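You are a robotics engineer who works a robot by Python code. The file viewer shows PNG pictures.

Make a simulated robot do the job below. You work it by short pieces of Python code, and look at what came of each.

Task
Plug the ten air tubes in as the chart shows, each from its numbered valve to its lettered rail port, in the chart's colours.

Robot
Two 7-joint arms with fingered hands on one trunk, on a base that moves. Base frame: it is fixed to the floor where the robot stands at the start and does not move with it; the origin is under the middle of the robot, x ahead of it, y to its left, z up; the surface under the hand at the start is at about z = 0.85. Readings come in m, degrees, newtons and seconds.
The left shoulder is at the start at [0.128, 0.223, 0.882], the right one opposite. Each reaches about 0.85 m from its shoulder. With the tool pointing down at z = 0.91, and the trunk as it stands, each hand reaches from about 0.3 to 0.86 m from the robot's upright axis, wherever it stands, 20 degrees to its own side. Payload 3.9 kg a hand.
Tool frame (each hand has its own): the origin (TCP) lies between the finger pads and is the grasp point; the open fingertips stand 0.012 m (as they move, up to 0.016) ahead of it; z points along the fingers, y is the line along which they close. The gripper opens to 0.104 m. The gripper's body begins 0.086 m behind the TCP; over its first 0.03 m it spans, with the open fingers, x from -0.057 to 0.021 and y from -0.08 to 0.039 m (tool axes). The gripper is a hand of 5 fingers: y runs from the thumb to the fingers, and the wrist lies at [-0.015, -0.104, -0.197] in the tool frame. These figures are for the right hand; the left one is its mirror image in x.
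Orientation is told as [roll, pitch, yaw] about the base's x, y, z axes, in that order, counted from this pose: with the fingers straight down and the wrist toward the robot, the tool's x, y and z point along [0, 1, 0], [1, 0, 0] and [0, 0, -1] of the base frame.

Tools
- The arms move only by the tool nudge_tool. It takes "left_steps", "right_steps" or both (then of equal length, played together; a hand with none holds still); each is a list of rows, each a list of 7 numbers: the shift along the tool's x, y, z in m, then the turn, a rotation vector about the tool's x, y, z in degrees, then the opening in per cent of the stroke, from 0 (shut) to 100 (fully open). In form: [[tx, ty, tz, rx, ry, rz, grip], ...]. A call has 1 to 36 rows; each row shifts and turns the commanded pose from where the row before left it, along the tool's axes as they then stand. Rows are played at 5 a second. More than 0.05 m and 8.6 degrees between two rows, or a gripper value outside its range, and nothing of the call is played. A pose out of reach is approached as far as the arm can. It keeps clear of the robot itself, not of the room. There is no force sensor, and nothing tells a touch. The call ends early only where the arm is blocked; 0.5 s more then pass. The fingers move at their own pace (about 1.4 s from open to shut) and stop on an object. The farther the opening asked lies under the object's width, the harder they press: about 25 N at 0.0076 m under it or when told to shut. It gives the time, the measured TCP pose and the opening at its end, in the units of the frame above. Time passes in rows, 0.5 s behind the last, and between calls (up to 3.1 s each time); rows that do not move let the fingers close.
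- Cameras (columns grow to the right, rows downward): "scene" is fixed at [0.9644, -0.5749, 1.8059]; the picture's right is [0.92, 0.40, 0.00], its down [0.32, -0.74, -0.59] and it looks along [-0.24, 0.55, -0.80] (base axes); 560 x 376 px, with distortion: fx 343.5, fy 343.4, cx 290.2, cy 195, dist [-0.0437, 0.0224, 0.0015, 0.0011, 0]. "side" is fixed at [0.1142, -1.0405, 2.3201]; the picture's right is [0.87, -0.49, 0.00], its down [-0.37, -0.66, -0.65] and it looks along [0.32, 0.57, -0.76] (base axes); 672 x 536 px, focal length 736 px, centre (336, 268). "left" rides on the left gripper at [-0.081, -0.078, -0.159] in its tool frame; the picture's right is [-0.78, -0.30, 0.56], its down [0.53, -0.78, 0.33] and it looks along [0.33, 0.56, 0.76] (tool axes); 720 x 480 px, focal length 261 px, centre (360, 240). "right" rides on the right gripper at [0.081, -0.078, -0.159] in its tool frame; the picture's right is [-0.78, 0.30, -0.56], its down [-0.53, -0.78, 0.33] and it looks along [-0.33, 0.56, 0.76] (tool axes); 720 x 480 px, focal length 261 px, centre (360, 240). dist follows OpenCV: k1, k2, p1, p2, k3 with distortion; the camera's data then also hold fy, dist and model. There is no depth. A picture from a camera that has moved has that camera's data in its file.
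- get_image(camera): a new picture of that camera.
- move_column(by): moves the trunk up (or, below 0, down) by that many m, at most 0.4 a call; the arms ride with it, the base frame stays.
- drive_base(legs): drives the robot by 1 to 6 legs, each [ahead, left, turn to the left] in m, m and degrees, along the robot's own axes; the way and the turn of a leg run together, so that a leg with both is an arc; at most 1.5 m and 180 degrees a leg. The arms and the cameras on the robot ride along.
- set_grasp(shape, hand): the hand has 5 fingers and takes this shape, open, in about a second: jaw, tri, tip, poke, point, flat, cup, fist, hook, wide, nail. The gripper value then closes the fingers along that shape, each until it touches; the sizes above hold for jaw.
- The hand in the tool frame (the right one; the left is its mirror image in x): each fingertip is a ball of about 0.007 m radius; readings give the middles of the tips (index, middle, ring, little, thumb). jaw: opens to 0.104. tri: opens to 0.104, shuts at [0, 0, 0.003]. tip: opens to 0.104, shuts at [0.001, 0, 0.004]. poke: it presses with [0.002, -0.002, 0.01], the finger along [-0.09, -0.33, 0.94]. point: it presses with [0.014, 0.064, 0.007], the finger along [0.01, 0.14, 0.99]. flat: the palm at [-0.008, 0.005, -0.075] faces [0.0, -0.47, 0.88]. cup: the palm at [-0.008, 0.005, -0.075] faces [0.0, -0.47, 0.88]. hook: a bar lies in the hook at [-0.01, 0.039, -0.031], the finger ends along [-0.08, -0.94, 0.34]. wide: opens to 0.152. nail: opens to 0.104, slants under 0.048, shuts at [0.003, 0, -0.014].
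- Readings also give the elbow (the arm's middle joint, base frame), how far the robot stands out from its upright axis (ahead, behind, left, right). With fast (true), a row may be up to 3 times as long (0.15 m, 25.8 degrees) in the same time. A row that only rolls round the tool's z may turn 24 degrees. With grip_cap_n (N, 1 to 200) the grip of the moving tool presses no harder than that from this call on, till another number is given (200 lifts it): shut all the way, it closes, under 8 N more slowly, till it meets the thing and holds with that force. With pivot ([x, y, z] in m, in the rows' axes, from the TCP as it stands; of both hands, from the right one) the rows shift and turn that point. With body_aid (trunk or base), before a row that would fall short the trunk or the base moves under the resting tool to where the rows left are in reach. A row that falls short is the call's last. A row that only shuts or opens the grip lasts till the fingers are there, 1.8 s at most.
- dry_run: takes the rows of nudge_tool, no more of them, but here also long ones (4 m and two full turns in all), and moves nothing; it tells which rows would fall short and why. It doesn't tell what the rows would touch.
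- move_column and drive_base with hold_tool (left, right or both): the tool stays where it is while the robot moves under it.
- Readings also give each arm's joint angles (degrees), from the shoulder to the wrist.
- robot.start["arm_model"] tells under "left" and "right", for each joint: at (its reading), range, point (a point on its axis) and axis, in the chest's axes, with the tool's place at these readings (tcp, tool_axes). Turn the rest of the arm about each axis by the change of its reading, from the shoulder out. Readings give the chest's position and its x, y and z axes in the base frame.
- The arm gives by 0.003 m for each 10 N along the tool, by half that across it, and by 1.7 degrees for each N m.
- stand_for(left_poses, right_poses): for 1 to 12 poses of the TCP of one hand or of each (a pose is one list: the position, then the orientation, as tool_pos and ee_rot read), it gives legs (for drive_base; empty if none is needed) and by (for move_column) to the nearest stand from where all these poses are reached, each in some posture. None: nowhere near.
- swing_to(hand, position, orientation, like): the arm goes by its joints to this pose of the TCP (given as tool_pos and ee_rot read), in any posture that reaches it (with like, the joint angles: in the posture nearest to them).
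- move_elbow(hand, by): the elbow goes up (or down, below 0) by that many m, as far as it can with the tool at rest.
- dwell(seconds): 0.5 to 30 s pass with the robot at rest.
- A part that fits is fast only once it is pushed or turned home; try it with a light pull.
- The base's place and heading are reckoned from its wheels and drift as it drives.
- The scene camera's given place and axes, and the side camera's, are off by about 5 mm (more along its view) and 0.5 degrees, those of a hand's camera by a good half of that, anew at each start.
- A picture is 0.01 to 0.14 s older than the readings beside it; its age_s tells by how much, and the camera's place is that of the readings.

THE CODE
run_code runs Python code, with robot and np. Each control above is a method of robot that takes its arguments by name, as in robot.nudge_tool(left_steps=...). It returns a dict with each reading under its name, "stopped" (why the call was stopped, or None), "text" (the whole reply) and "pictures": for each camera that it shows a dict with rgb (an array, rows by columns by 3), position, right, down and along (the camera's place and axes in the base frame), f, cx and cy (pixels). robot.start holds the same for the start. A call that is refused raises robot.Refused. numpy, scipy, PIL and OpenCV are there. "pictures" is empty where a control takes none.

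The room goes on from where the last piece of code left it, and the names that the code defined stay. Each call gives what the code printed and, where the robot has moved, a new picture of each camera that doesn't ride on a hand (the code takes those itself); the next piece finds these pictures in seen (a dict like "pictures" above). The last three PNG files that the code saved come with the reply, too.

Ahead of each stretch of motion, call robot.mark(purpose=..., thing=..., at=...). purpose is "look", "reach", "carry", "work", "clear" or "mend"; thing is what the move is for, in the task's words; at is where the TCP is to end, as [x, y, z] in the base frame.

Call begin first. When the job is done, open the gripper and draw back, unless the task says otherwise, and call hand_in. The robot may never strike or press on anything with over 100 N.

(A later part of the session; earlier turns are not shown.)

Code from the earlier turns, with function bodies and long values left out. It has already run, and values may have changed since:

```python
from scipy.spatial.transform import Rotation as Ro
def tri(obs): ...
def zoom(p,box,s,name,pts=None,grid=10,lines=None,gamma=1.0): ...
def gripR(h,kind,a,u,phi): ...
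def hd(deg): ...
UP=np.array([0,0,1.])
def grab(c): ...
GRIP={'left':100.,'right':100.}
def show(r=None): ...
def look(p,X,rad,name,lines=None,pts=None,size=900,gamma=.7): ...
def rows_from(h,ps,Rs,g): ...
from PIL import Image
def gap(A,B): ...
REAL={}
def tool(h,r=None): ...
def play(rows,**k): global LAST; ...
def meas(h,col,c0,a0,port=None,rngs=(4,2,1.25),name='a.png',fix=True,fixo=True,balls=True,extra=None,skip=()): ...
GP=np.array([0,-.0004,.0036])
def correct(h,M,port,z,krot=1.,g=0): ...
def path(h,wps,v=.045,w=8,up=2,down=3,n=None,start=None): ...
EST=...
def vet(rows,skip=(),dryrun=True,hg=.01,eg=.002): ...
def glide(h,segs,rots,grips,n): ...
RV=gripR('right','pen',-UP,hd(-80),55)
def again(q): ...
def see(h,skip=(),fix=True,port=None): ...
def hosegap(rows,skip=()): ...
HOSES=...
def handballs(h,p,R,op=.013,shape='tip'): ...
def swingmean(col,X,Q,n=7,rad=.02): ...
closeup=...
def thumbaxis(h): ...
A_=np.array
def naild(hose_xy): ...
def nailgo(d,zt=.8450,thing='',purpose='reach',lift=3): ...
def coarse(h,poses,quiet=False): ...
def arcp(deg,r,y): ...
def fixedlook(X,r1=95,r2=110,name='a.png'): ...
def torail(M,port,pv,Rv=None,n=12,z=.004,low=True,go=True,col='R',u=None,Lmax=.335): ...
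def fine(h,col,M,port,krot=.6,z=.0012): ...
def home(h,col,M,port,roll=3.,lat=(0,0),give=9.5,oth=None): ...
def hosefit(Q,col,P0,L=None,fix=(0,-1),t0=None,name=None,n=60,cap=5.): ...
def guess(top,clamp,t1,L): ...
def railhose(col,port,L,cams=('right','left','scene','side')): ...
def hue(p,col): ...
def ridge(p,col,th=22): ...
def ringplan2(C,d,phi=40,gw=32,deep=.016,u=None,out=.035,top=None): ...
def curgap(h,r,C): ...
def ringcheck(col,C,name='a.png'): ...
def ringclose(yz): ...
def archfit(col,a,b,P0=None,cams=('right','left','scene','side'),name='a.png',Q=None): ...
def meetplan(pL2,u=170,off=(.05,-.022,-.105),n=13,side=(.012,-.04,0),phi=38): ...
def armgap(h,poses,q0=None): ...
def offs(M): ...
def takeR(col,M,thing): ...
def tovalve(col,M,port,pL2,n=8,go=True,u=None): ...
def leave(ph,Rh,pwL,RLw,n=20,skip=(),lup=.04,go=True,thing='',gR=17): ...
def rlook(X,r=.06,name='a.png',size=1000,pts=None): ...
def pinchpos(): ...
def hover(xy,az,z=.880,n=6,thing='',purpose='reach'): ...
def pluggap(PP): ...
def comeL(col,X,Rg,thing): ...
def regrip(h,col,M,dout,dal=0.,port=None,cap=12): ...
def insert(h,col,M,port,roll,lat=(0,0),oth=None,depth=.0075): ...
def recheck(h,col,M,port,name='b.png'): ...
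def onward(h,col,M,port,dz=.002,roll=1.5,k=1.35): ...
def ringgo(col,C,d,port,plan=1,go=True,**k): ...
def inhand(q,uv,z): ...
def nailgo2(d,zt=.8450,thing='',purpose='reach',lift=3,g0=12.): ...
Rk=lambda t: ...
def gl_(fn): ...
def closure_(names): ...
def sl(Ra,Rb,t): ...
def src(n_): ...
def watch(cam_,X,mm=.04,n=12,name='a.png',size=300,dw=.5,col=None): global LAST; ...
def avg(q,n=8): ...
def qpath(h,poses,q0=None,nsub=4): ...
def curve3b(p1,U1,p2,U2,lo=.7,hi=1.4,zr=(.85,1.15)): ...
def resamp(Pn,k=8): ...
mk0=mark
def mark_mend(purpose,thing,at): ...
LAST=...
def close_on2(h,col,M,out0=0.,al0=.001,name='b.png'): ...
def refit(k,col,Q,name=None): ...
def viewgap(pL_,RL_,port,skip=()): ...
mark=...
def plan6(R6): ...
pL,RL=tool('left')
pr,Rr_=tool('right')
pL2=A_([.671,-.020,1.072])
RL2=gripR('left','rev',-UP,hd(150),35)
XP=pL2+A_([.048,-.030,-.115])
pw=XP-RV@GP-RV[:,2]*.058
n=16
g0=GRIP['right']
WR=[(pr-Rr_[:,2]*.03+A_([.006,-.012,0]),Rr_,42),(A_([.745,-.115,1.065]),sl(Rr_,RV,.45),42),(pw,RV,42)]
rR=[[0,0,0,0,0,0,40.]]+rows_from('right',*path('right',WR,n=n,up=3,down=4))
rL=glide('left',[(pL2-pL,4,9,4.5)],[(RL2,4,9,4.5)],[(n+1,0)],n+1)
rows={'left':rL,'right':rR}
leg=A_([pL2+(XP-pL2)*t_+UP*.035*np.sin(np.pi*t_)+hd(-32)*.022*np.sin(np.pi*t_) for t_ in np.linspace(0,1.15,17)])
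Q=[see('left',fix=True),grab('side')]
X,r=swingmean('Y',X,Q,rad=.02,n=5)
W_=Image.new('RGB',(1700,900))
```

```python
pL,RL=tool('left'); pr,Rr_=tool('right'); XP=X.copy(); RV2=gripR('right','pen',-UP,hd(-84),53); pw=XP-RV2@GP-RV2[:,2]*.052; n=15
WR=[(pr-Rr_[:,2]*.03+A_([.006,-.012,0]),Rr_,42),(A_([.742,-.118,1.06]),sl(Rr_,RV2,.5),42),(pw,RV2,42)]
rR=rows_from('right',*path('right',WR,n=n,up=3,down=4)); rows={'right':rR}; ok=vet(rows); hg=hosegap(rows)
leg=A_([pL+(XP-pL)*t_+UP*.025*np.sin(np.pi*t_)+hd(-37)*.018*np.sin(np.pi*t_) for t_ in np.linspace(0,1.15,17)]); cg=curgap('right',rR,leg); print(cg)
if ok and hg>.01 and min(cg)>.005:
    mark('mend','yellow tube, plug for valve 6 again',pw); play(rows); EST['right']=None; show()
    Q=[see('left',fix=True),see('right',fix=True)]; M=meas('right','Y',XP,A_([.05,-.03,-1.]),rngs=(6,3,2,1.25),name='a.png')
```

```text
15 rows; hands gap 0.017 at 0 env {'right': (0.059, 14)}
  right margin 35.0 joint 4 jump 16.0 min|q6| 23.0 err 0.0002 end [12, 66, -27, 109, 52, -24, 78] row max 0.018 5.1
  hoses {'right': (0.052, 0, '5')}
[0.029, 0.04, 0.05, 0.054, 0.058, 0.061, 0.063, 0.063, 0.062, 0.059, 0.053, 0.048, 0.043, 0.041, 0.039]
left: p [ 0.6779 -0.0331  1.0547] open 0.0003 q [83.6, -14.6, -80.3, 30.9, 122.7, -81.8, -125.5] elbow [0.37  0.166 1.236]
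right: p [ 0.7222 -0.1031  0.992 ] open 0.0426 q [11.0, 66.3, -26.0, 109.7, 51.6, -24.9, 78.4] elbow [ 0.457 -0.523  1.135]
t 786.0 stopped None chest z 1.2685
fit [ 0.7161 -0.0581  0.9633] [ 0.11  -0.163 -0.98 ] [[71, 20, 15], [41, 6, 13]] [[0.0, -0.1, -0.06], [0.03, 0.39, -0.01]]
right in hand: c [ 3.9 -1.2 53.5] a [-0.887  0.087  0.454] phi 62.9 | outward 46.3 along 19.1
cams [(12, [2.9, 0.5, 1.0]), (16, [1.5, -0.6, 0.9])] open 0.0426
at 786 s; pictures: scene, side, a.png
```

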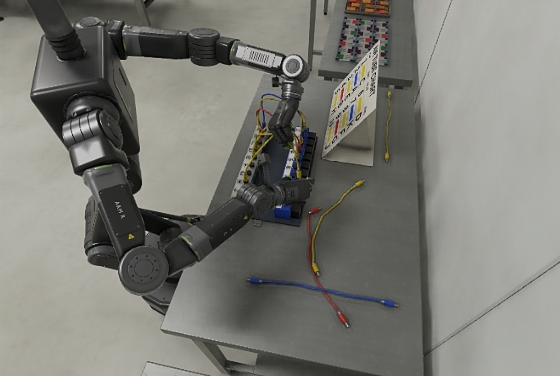

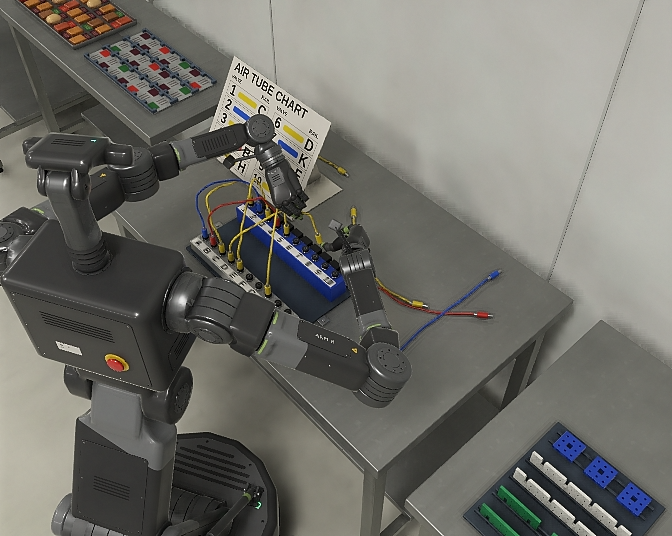

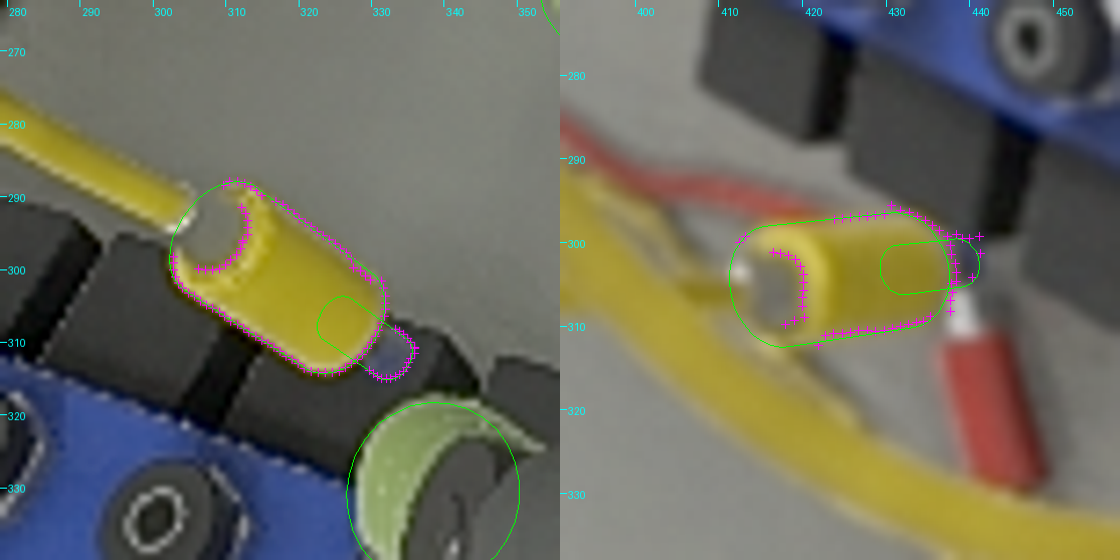

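```python
import inspect
for n in ['takeR','tovalve','fine','insert','pull','meas','close_on2','closeup','viewgap','mark_mend']:
    try:
        print(src(n) or '')
    except Exception as e:
        print(n,'ERR',e)
```

```text
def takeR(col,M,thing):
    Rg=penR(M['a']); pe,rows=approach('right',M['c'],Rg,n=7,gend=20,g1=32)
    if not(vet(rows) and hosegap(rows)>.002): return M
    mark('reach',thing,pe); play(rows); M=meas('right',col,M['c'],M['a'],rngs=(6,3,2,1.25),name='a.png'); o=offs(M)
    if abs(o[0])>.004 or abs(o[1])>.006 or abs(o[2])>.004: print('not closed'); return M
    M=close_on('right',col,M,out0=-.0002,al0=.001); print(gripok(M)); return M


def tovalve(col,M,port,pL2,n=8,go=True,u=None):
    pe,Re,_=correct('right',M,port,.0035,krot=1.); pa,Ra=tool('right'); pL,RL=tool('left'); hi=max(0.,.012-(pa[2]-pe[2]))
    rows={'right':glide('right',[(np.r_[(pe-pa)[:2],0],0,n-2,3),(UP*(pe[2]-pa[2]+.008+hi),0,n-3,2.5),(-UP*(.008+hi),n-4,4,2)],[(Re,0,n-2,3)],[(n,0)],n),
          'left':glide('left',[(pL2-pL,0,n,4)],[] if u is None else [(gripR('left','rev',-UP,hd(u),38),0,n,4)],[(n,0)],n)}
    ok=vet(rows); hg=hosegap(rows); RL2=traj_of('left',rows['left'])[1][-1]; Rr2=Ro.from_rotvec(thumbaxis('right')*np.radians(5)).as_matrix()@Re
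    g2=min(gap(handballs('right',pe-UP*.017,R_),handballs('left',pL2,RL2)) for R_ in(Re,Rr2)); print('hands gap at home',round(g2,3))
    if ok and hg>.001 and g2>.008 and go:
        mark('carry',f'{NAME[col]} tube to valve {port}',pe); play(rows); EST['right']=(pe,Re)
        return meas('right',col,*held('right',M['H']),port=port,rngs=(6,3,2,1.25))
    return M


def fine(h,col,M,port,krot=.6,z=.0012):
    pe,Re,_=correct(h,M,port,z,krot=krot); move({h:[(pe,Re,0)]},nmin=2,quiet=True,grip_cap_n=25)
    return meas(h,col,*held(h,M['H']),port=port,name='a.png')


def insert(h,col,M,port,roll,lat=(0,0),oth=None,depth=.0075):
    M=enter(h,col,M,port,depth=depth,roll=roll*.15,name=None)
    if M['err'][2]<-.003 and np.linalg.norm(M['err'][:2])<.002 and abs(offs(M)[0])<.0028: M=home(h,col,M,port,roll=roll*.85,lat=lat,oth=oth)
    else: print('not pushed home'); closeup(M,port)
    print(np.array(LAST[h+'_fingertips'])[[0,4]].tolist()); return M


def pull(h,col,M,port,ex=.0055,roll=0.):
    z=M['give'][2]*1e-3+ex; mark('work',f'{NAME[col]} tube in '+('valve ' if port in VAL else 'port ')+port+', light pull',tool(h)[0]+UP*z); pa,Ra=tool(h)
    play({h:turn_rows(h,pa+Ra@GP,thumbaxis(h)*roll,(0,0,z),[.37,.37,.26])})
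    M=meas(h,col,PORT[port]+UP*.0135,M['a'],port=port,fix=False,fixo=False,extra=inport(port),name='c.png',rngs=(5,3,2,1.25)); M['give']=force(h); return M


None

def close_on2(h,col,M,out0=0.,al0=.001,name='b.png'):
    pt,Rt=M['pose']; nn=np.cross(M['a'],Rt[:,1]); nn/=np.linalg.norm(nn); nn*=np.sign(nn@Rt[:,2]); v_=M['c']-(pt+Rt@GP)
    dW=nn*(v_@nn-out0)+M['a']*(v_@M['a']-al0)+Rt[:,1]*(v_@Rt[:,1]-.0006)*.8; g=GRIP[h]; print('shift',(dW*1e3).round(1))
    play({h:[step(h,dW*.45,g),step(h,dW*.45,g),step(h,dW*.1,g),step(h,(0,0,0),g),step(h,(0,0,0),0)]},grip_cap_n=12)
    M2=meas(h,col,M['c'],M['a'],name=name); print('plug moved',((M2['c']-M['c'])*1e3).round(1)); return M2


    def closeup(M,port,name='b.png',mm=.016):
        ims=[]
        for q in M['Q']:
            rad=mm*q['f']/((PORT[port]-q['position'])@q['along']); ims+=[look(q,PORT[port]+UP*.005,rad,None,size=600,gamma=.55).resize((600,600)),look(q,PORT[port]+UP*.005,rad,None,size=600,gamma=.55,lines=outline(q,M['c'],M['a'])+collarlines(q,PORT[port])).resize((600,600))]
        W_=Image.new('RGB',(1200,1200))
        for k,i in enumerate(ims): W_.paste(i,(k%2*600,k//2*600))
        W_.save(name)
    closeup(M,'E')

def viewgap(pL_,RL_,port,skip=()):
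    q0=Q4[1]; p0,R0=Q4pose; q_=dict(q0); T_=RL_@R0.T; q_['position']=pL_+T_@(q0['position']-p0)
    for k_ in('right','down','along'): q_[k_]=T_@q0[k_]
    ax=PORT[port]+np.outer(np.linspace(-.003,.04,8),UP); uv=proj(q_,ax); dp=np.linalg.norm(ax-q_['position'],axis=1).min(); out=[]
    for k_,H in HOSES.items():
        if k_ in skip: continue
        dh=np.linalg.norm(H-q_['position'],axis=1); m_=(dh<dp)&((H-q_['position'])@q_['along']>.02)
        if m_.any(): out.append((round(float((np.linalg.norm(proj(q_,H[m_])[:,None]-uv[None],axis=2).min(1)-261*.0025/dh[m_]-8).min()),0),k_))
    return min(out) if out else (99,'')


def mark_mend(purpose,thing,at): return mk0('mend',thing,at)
at 786 s; pictures: none, as the robot has not moved
```

```python
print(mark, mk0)
for n in ['meas','approach','close_on','penR','offs','gripok','enter','home','correct','leave','archfit','refit','meetplan','ringgo','ringclose','railhose','torail','comeL']:
    try:
        print(src(n) or '')
    except Exception as e:
        print(n,'ERR',e)
M=meas('right','Y',M['c'],M['a'],name='a.png')
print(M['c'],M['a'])
```

```text
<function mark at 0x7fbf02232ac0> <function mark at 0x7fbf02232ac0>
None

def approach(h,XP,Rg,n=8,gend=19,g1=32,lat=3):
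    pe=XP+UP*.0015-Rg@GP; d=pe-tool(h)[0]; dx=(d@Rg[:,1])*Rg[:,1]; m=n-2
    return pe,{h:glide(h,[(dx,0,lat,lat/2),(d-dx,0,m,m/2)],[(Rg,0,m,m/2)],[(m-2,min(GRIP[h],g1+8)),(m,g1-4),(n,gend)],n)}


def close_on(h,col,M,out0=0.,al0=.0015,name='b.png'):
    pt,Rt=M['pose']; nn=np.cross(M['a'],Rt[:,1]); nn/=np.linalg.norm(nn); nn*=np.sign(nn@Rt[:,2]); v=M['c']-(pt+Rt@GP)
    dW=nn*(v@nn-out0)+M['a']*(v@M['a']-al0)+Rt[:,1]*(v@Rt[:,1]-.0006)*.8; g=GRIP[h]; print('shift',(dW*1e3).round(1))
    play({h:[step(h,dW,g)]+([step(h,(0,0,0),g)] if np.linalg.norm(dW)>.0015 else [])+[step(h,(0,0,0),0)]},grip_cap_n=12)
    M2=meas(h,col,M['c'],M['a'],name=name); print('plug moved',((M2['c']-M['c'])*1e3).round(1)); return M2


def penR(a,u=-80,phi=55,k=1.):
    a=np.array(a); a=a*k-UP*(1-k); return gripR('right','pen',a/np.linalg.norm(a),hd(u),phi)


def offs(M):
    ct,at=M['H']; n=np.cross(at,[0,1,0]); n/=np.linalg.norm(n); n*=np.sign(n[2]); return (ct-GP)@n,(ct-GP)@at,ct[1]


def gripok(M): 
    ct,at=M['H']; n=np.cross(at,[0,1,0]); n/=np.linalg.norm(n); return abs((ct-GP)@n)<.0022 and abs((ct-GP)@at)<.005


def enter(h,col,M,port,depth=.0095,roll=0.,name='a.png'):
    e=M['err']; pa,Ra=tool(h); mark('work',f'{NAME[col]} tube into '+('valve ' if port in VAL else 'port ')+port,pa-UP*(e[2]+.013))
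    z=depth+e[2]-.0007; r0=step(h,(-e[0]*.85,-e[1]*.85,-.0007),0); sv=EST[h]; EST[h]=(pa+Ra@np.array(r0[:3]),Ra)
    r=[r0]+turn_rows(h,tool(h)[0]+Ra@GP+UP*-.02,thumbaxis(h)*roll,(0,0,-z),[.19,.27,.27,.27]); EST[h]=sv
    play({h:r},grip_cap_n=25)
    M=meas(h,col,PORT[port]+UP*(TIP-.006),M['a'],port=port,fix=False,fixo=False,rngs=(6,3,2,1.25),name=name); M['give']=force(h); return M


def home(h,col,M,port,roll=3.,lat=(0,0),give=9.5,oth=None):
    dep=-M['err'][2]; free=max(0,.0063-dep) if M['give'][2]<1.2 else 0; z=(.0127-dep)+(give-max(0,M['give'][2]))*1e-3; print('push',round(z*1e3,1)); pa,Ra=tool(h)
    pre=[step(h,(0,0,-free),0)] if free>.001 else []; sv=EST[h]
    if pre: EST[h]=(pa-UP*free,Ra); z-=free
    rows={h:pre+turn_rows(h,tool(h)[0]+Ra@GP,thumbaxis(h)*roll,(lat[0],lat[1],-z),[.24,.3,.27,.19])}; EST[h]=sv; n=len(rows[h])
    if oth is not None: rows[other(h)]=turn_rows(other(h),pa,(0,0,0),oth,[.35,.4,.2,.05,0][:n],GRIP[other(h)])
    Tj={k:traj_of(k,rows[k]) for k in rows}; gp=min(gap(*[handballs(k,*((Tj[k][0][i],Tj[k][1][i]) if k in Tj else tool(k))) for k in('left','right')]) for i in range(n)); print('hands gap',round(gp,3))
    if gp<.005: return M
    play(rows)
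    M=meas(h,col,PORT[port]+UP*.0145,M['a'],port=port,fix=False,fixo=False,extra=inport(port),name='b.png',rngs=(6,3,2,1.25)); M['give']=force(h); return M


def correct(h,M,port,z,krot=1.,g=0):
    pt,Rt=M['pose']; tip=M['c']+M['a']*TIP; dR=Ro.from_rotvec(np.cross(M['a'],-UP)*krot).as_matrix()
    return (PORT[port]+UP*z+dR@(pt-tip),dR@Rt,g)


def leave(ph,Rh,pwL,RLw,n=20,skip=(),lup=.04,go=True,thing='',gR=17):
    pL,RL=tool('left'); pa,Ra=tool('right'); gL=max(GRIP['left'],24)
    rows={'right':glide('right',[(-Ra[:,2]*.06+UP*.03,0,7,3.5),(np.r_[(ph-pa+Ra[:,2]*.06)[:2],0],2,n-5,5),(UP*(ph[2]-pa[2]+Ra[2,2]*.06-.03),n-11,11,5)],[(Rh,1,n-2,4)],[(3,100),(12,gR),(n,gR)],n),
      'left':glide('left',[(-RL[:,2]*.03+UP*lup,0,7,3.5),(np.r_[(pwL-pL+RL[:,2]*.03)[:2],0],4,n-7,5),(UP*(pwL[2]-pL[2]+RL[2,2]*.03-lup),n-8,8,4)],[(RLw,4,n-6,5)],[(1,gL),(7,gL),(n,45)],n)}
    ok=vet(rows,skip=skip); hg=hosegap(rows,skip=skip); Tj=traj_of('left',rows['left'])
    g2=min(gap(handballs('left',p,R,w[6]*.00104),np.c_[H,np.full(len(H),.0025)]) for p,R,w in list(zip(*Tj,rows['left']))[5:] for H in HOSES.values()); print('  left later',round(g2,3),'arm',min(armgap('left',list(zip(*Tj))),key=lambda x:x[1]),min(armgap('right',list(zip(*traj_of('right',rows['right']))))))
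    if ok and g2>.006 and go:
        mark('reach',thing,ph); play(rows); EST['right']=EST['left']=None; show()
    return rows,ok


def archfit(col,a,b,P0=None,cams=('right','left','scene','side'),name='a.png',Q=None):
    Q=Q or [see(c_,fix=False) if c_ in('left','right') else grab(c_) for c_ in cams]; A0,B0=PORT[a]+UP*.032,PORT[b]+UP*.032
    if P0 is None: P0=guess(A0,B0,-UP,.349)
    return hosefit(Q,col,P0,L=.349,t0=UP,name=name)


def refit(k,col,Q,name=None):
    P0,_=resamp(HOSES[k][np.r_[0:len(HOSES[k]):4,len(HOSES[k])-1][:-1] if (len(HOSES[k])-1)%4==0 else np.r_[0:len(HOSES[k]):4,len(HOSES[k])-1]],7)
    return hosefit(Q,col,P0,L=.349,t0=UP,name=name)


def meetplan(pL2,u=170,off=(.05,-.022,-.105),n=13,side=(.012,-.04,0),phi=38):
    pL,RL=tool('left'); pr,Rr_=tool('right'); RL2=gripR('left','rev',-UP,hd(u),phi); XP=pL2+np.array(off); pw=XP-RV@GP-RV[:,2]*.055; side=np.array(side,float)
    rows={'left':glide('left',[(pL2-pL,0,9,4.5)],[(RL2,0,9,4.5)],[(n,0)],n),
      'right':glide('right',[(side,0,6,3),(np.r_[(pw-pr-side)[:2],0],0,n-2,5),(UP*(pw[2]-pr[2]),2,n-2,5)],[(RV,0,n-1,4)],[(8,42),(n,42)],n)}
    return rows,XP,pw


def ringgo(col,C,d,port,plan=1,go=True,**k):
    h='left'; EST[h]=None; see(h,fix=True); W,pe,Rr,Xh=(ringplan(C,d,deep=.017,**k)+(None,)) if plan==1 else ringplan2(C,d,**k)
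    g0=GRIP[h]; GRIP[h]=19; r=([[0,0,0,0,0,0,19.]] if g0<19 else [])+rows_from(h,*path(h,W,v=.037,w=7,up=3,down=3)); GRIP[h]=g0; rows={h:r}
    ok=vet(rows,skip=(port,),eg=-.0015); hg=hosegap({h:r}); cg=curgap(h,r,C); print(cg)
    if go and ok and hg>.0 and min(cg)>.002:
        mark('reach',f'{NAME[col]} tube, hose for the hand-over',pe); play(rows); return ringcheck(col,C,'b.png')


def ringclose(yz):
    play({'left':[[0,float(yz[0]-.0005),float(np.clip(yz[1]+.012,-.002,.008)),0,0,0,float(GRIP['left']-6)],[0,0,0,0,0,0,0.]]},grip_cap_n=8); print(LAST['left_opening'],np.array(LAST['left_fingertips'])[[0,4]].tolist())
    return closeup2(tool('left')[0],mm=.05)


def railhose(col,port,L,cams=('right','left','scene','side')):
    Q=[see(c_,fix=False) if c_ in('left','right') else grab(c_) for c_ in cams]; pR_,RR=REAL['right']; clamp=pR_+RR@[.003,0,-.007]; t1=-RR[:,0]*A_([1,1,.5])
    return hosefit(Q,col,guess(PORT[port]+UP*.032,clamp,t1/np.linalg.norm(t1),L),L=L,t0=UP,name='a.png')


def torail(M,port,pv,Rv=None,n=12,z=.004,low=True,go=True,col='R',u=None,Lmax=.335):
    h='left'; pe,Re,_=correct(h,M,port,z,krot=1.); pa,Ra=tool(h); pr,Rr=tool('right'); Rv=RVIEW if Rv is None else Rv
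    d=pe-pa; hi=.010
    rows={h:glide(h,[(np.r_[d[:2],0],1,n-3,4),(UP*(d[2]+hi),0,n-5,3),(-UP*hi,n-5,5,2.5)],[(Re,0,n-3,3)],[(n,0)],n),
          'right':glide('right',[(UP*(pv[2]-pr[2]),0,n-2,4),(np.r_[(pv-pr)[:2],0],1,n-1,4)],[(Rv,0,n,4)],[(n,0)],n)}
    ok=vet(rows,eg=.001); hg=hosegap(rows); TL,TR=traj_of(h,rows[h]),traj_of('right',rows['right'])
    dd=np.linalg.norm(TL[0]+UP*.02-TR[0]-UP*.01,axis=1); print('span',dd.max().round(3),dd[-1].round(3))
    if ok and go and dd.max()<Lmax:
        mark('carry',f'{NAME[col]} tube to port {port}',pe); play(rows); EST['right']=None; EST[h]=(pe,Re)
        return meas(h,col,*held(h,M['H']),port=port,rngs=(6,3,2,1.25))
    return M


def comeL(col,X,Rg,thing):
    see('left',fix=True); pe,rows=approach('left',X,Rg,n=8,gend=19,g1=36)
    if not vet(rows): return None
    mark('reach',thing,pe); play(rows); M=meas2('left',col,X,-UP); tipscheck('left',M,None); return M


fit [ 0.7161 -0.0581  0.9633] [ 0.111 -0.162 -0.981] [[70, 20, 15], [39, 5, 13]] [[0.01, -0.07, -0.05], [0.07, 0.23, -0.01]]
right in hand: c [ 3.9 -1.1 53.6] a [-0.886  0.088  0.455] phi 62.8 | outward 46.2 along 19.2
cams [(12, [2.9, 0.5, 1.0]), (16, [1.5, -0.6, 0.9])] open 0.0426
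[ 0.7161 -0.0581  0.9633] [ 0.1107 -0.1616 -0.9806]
at 786 s; pictures: a.png
```

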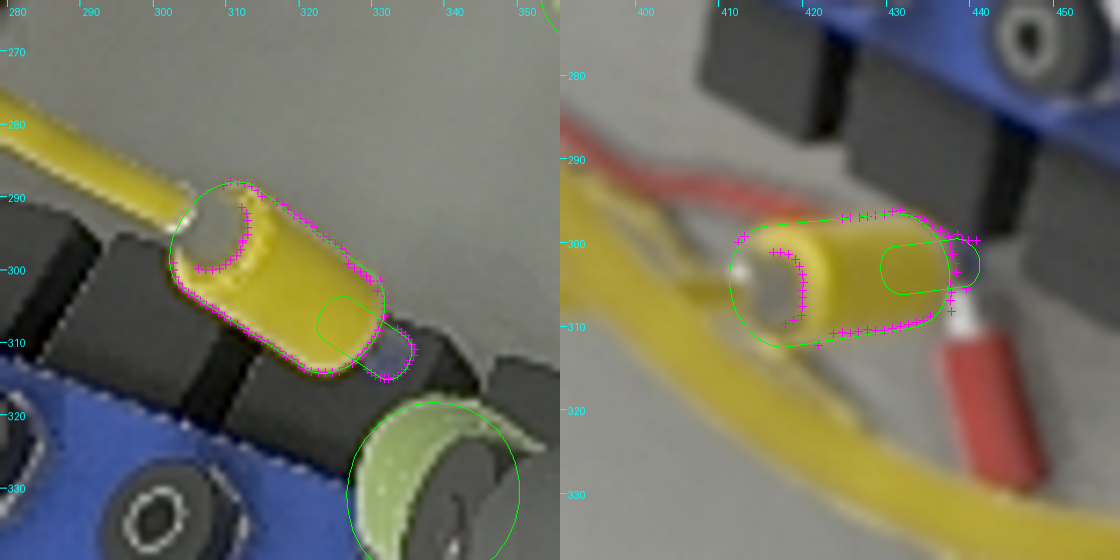

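```python
mark=mark_mend
try:
    M=takeR('Y',M,'yellow tube 6, valve-end plug')
finally:
    mark=mk0
print(LAST['right_joints'] if 'right_joints' in LAST else [k for k in LAST.keys()])
```

```text
7 rows; hands gap 0.053 at 4 env {'right': (0.031, 4)}
  right margin 34.0 joint 4 jump 4.0 min|q6| 25.0 err 0.0001 end [18, 56, -31, 108, 40, -34, 74] row max 0.018 3.5
  hoses {'right': (0.094, 6, '5')}
fit [ 0.7159 -0.0581  0.9633] [ 0.084 -0.161 -0.983] [[56, 0, 17], [38, 13, 9]] [[-0.1, None, -0.03], [-0.08, 0.05, -0.28]]
right in hand: c [-1.4 -0.3  5. ] a [-0.815 -0.019  0.579] phi 54.6 | outward 0.3 along 2.0
cams [(14, [2.1, 1.1, 0.4]), (16, [1.5, -0.7, 0.9])] open 0.0188
shift [-0.4  0.3 -1.1]
fit [ 0.7155 -0.0578  0.9641] [ 0.107 -0.129 -0.986] [[26, 0, 17], [25, 4, 9]] [[0.01, None, -0.06], [0.09, -0.16, -0.08]]
right in hand: c [-0.4  0.1  4.2] a [-0.799  0.01   0.602] phi 53.0 | outward 0.2 along 0.7
cams [(14, [2.9, 1.5, 2.1]), (16, [1.5, -0.6, 0.9])] open 0.008
plug moved [-0.4  0.3  0.8]
True
['stopped', 'text', 't', 'left_tool_pos', 'left_ee_rot', 'left_opening', 'left_shape', 'left_fingertips', 'left_joint angles', 'left_elbow', 'right_tool_pos', 'right_ee_rot', 'right_opening', 'right_shape', 'right_fingertips', 'right_joint angles', 'right_elbow', "right joints allow a turn about the tool's z of", 'trunk travel left (down, up)', 'robot x, y, heading', 'stands out', 'chest position', 'chest axes', 'pictures']
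at 791 s; pictures: scene, side, a.png, b.png
```

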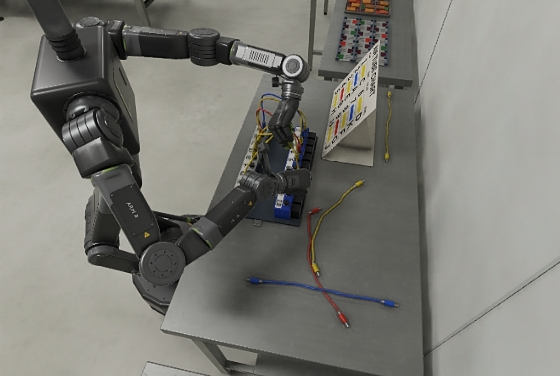

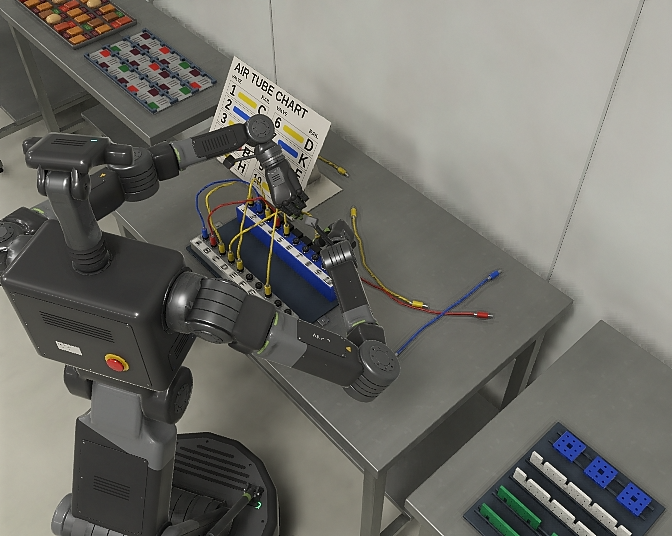

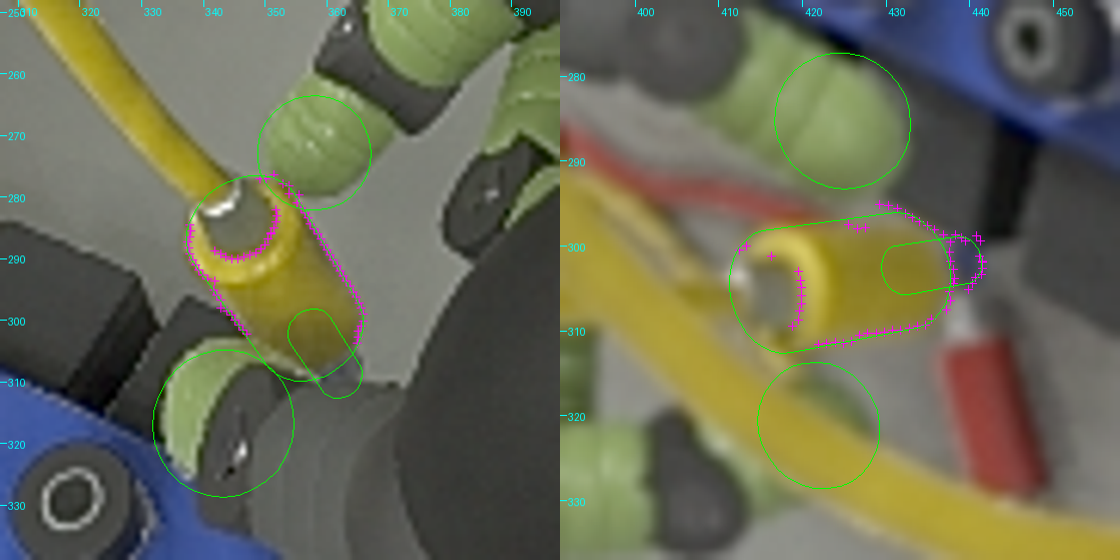

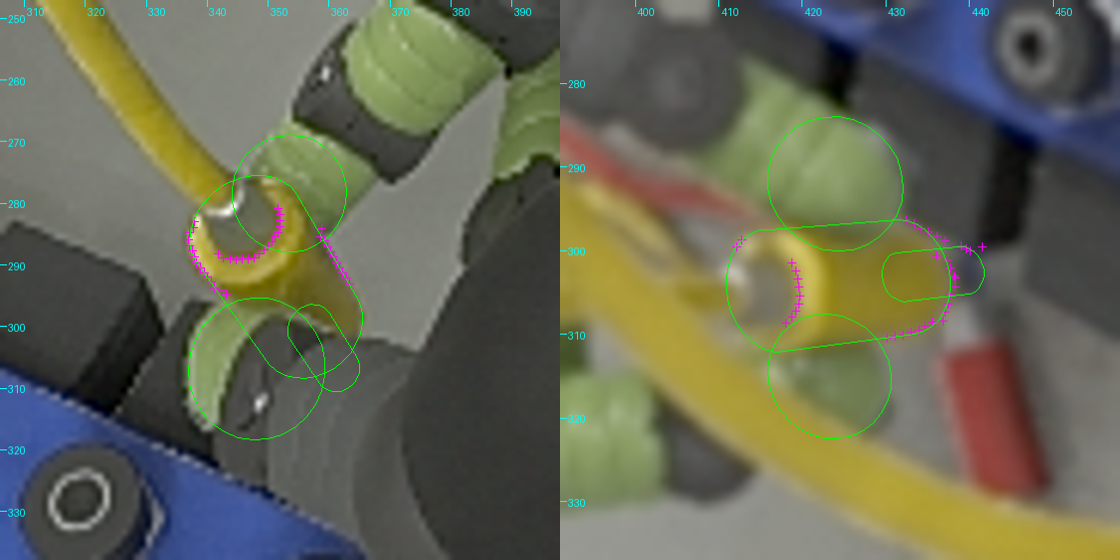

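```python
pL,RL=tool('left'); print(pL)
Q4=M['Q']; Q4pose=REAL['left']
for pL2 in [(0.673,-0.02,1.047),(0.675,-0.025,1.05),(0.679,-0.032,1.055),(0.665,-0.02,1.05),(0.68,-0.02,1.05),(0.67,-0.03,1.045)]:
    pL2=A_(pL2)
    print(pL2,viewgap(pL2,RL,'6'),[ (k,round(gap(handballs('left',pL2,RL,0.0),np.c_[H,np.full(len(H),.0025)]),3)) for k,H in HOSES.items()])
tovalve('Y',M,'6',A_((0.673,-0.02,1.047)),go=False)
Image.fromarray(Q4[1]['rgb']).resize((1440,960)).save('a.png'); Image.fromarray(Q4[0]['rgb']).resize((1440,960)).save('b.png')
```

```text
[ 0.6796 -0.031   1.0548]
[ 0.673 -0.02   1.047] (-13.0, '3') [('1', np.float64(0.066)), ('2', np.float64(0.054)), ('3', np.float64(0.057)), ('4', np.float64(0.058)), ('5', np.float64(-0.003))]
[ 0.675 -0.025  1.05 ] (-2.0, '4') [('1', np.float64(0.07)), ('2', np.float64(0.058)), ('3', np.float64(0.063)), ('4', np.float64(0.064)), ('5', np.float64(0.002))]
[ 0.679 -0.032  1.055] (18.0, '4') [('1', np.float64(0.078)), ('2', np.float64(0.065)), ('3', np.float64(0.073)), ('4', np.float64(0.071)), ('5', np.float64(0.011))]
[ 0.665 -0.02   1.05 ] (-13.0, '4') [('1', np.float64(0.067)), ('2', np.float64(0.058)), ('3', np.float64(0.058)), ('4', np.float64(0.058)), ('5', np.float64(-0.005))]
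[ 0.68 -0.02  1.05] (-9.0, '4') [('1', np.float64(0.07)), ('2', np.float64(0.055)), ('3', np.float64(0.061)), ('4', np.float64(0.062)), ('5', np.float64(0.003))]
[ 0.67  -0.03   1.045] (0.0, '3') [('1', np.float64(0.066)), ('2', np.float64(0.056)), ('3', np.float64(0.063)), ('4', np.float64(0.062)), ('5', np.float64(-0.0))]
8 rows; hands gap 0.021 at 4 env {'right': (0.022, 7), 'left': (0.093, 7)}
  right margin 35.0 joint 4 jump 3.0 min|q6| 35.0 err 0.0002 end [19, 46, -33, 105, 39, -35, 77] row max 0.019 2.7
  left margin 7.0 joint 2 jump 3.0 min|q6| 81.0 err 0.0001 end [83, -12, -81, 33, 122, -81, -126] row max 0.003 0.0
  hoses {'right': (0.028, 5, '5'), 'left': (-0.003, 7, '5')}
hands gap at home 0.027
at 791 s; pictures: scene, side, a.png, b.png
```

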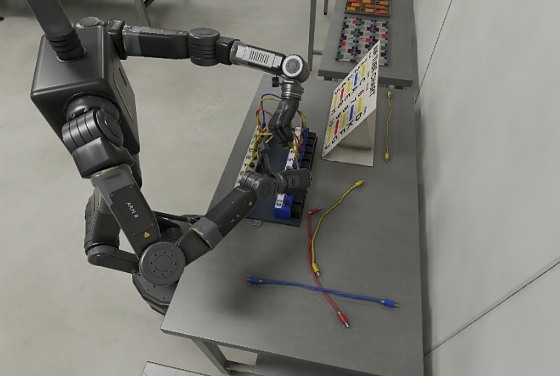

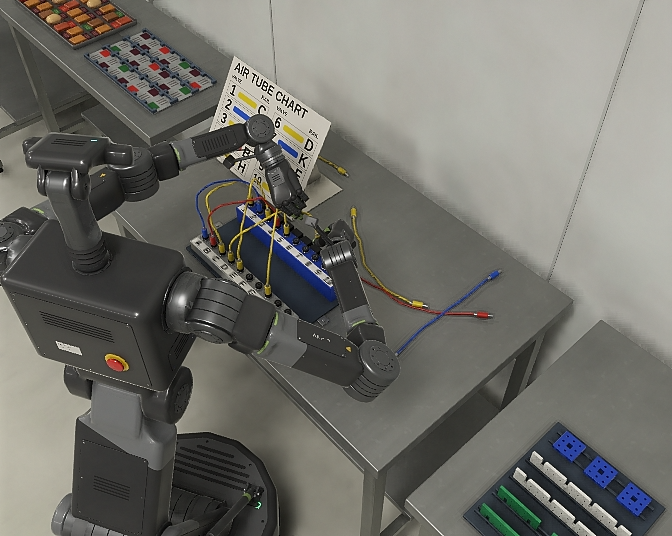

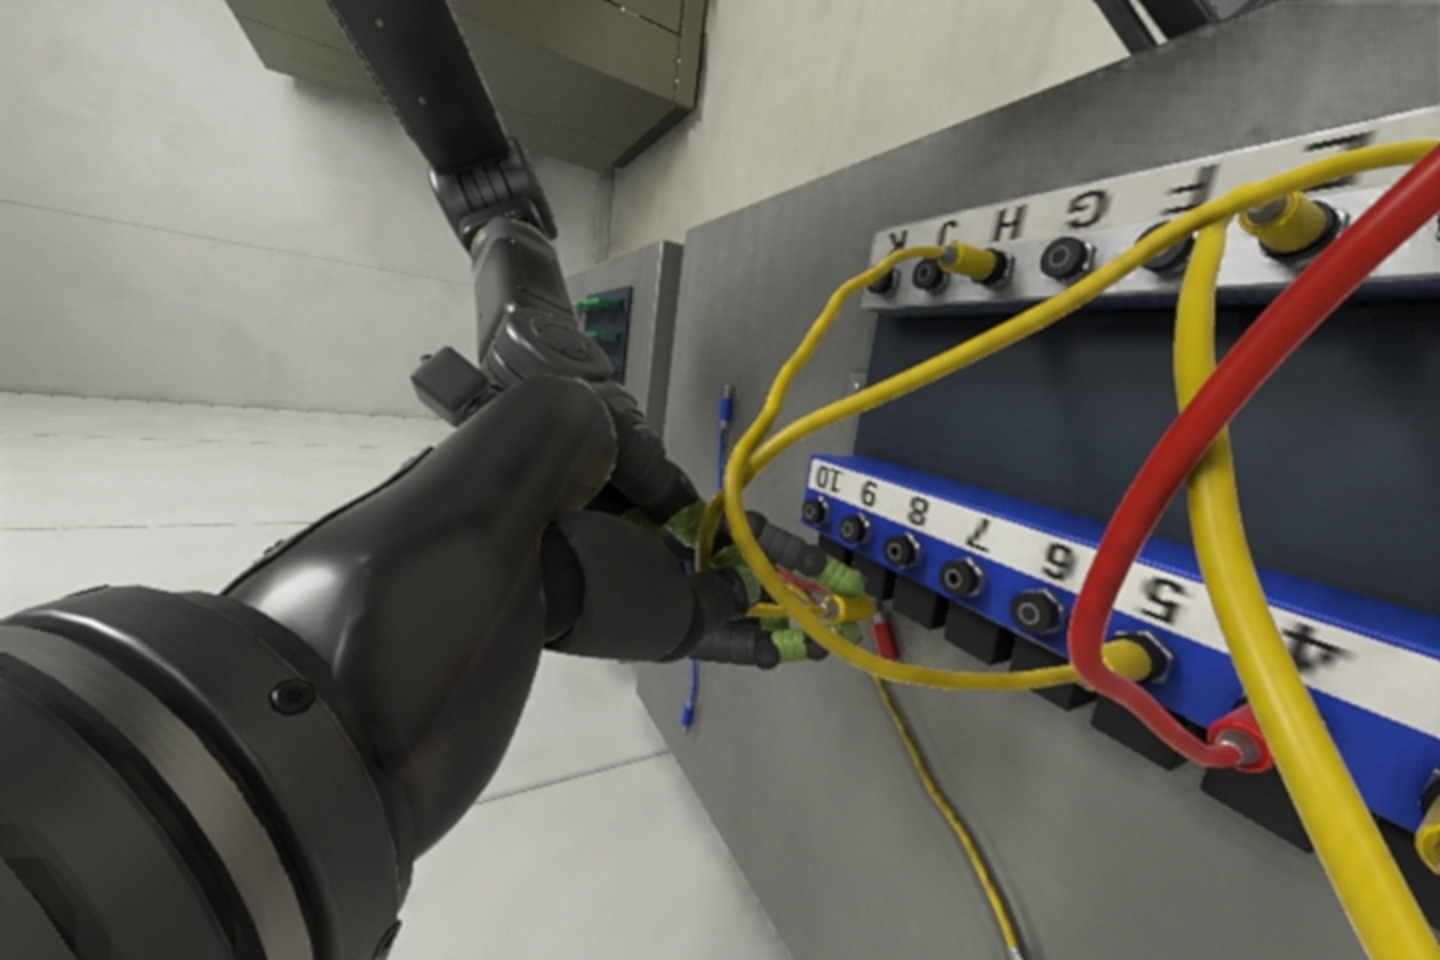

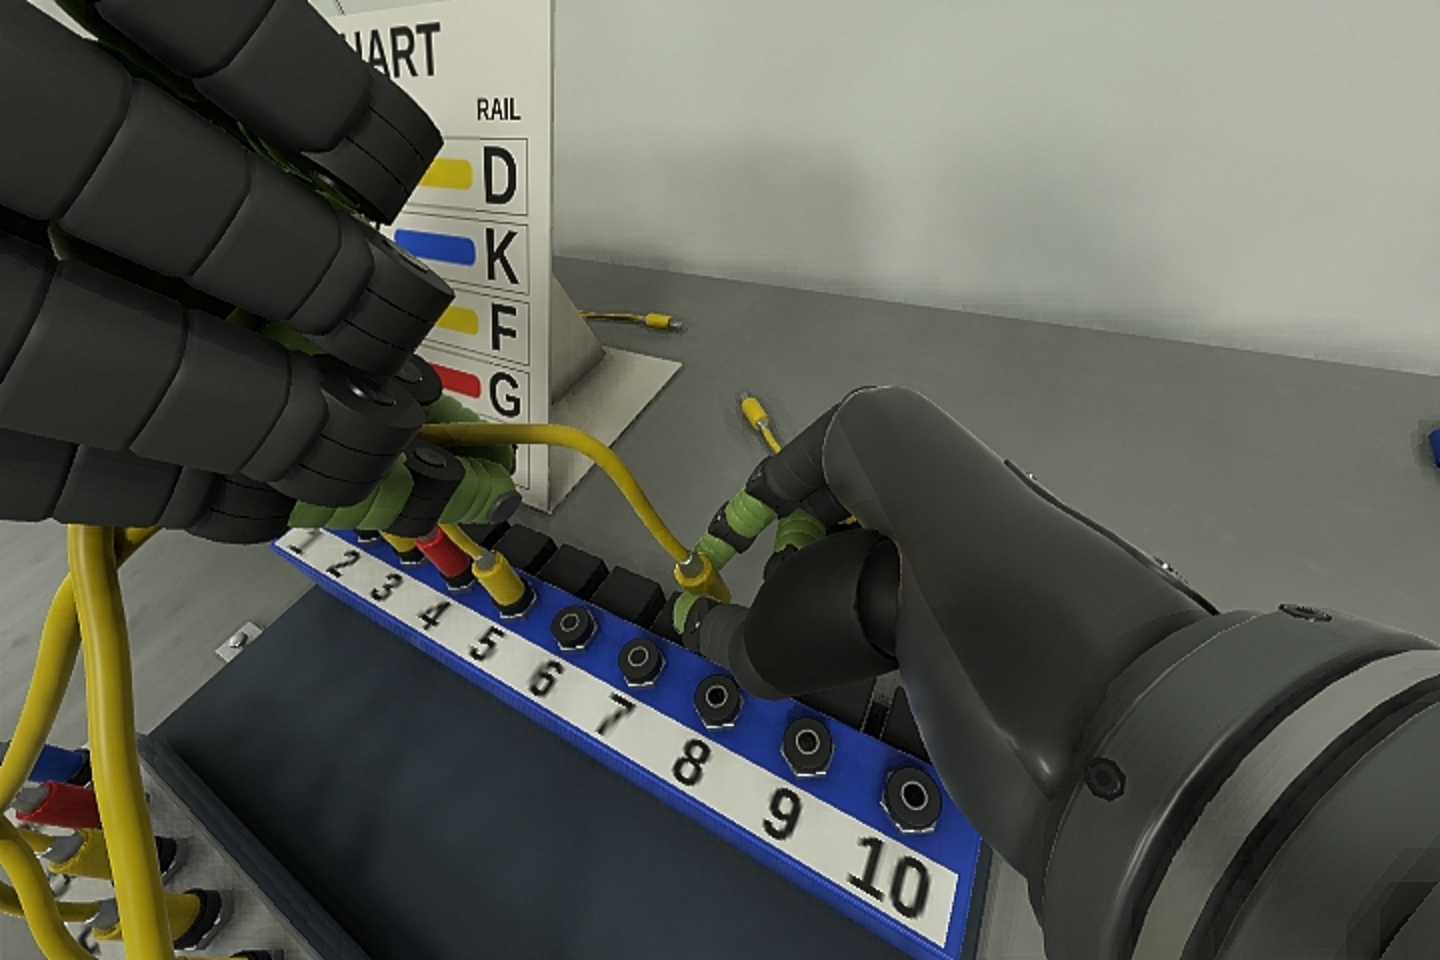

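```python
mark=mark_mend
try:
    M=tovalve('Y',M,'6',tool('left')[0]+A_([0,.001,0]))
finally:
    mark=mk0
closeup(M,'6')
```

```text
8 rows; hands gap 0.02 at 5 env {'right': (0.022, 7), 'left': (0.105, 7)}
  right margin 35.0 joint 4 jump 3.0 min|q6| 35.0 err 0.0002 end [19, 46, -33, 105, 39, -35, 77] row max 0.019 2.7
  left margin 7.0 joint 2 jump 3.0 min|q6| 82.0 err 0.0002 end [84, -16, -80, 28, 123, -83, -127] row max 0.0 0.0
  hoses {'right': (0.028, 5, '5'), 'left': (0.01, 7, '5')}
hands gap at home 0.019
fit [0.6923 0.0067 0.9567] [-0.05   0.211 -0.976] [[20, 0, 14], [58, 29, 13]] [[0.06, None, -0.22], [0.03, 0.03, -0.12]]
right in hand: c [0.5 0.3 4.8] a [-0.651 -0.011  0.759] phi 40.6 | outward 1.2 along 0.6
tip - port [-1.   6.2  7.5] tilt 12.5 cams [(5, [1.8, 0.7, 0.7]), (11, [-0.7, 0.3, -0.1])] open 0.0081
at 793 s; pictures: scene, side, a.png, b.png
```

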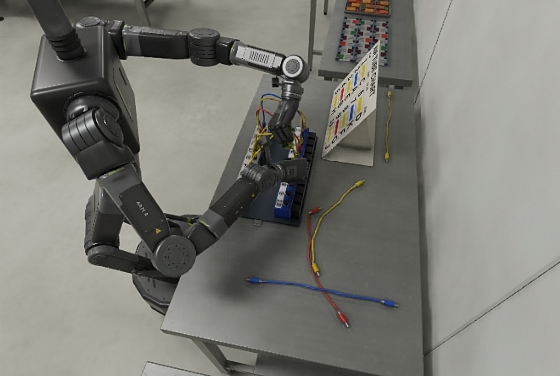

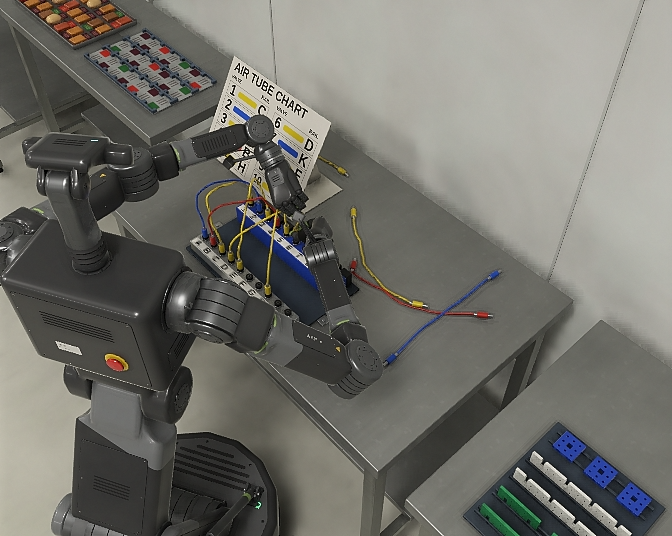

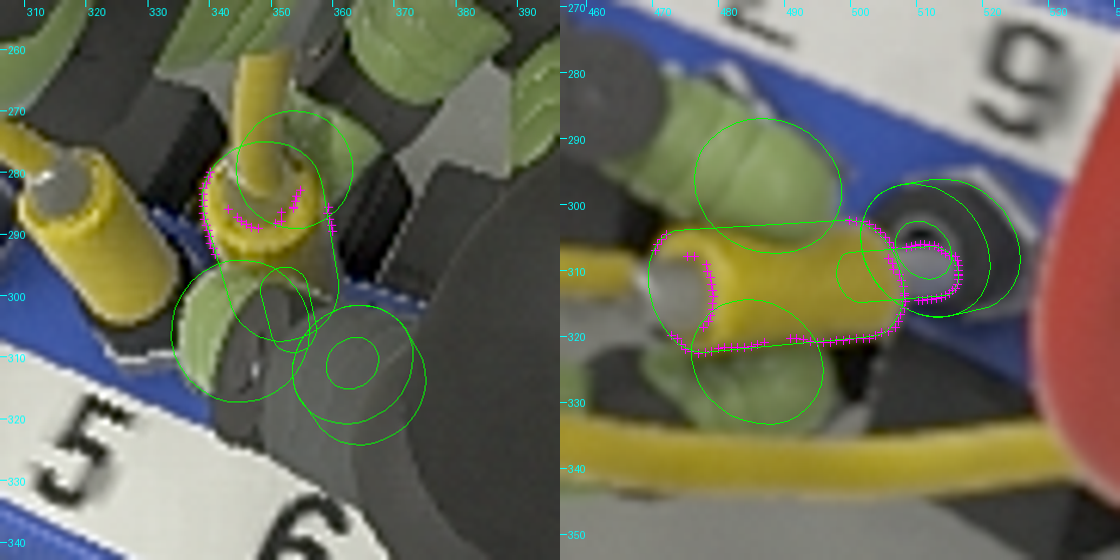

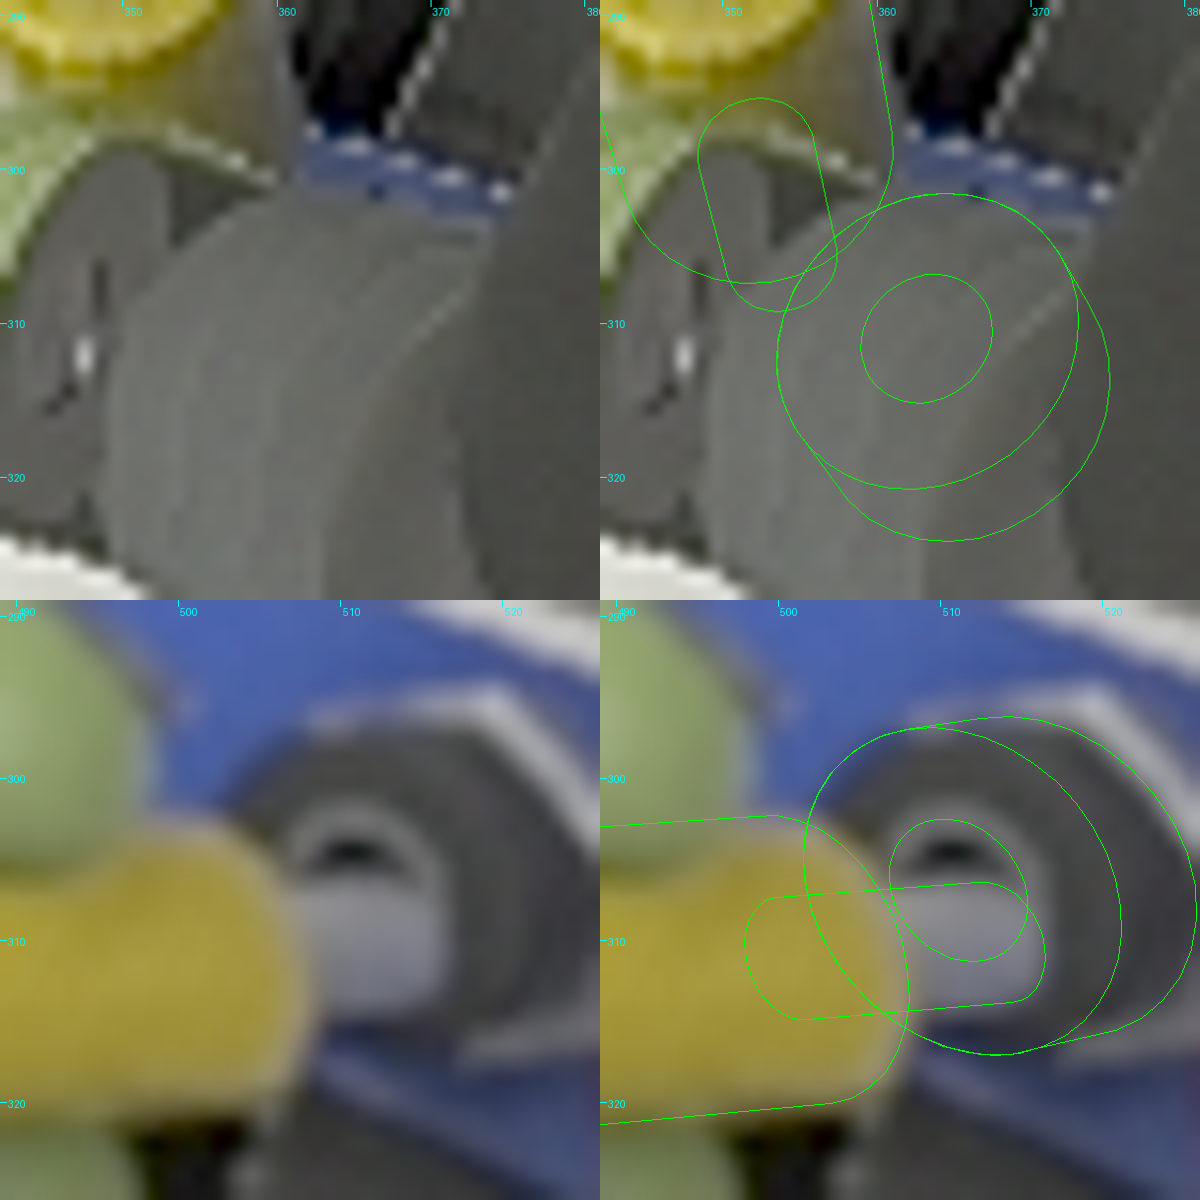

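```python
pL,RL=tool('left')
for kr in (0.5,.8,1.):
    pe,Re,_=correct('right',M,'6',.0012,krot=kr)
    Rr2=Ro.from_rotvec(thumbaxis('right')*np.radians(5)).as_matrix()@Re
    print(kr,pe,[round(gap(handballs('right',pe-UP*dz,R_),handballs('left',pL,RL)),3) for dz in(0,.017) for R_ in(Re,Rr2)],[(k,round(gap(handballs('right',pe-UP*.017,Rr2,0.008),np.c_[H,np.full(len(H),.0025)]),3)) for k,H in HOSES.items()])
print(src('handballs')); print(src('gripR')); print(src('thumbaxis')); print(RL.round(2), tool('right')[1].round(2))
Q4=M['Q']; Q4pose=REAL['left']
Image.fromarray(Q4[1]['rgb']).resize((1440,960)).save('a.png'); Image.fromarray(Q4[0]['rgb']).resize((1440,960)).save('b.png')
```

```text
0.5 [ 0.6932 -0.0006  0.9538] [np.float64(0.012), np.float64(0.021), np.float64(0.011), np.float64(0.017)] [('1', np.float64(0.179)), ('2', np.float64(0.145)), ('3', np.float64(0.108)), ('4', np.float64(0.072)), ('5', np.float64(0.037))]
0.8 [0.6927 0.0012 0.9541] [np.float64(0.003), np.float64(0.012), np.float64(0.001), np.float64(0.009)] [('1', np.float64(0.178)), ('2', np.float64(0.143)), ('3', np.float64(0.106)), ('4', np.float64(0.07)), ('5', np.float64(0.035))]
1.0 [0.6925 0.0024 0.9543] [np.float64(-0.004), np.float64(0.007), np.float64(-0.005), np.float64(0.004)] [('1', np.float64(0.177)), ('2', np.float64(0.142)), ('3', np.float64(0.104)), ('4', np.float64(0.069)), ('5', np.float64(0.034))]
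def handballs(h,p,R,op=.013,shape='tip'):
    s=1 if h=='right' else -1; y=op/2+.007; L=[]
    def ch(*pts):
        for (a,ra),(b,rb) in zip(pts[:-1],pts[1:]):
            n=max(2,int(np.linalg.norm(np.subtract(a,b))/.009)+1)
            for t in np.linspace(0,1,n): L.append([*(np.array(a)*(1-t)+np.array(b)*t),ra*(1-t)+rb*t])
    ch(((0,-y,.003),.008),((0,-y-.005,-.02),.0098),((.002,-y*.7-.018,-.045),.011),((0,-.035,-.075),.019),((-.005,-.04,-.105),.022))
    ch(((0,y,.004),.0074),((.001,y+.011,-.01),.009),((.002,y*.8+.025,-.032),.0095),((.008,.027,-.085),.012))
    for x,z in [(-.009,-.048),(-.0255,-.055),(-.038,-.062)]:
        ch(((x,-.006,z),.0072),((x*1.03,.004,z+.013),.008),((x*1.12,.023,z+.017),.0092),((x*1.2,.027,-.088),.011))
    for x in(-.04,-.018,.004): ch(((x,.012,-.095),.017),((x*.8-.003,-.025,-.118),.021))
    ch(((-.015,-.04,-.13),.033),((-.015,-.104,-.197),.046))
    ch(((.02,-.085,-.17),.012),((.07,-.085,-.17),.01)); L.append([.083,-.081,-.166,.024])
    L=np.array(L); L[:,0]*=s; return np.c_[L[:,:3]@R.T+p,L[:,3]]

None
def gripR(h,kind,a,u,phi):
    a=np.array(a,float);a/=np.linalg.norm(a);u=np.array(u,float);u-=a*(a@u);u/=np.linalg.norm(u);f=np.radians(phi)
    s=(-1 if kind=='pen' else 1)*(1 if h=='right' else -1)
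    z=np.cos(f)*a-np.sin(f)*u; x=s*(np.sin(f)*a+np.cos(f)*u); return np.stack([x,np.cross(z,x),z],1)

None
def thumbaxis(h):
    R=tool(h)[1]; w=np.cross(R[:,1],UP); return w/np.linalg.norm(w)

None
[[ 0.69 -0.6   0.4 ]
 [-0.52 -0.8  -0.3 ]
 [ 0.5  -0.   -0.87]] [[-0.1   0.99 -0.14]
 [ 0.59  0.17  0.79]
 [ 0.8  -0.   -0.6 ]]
at 793 s; pictures: a.png, b.png
```

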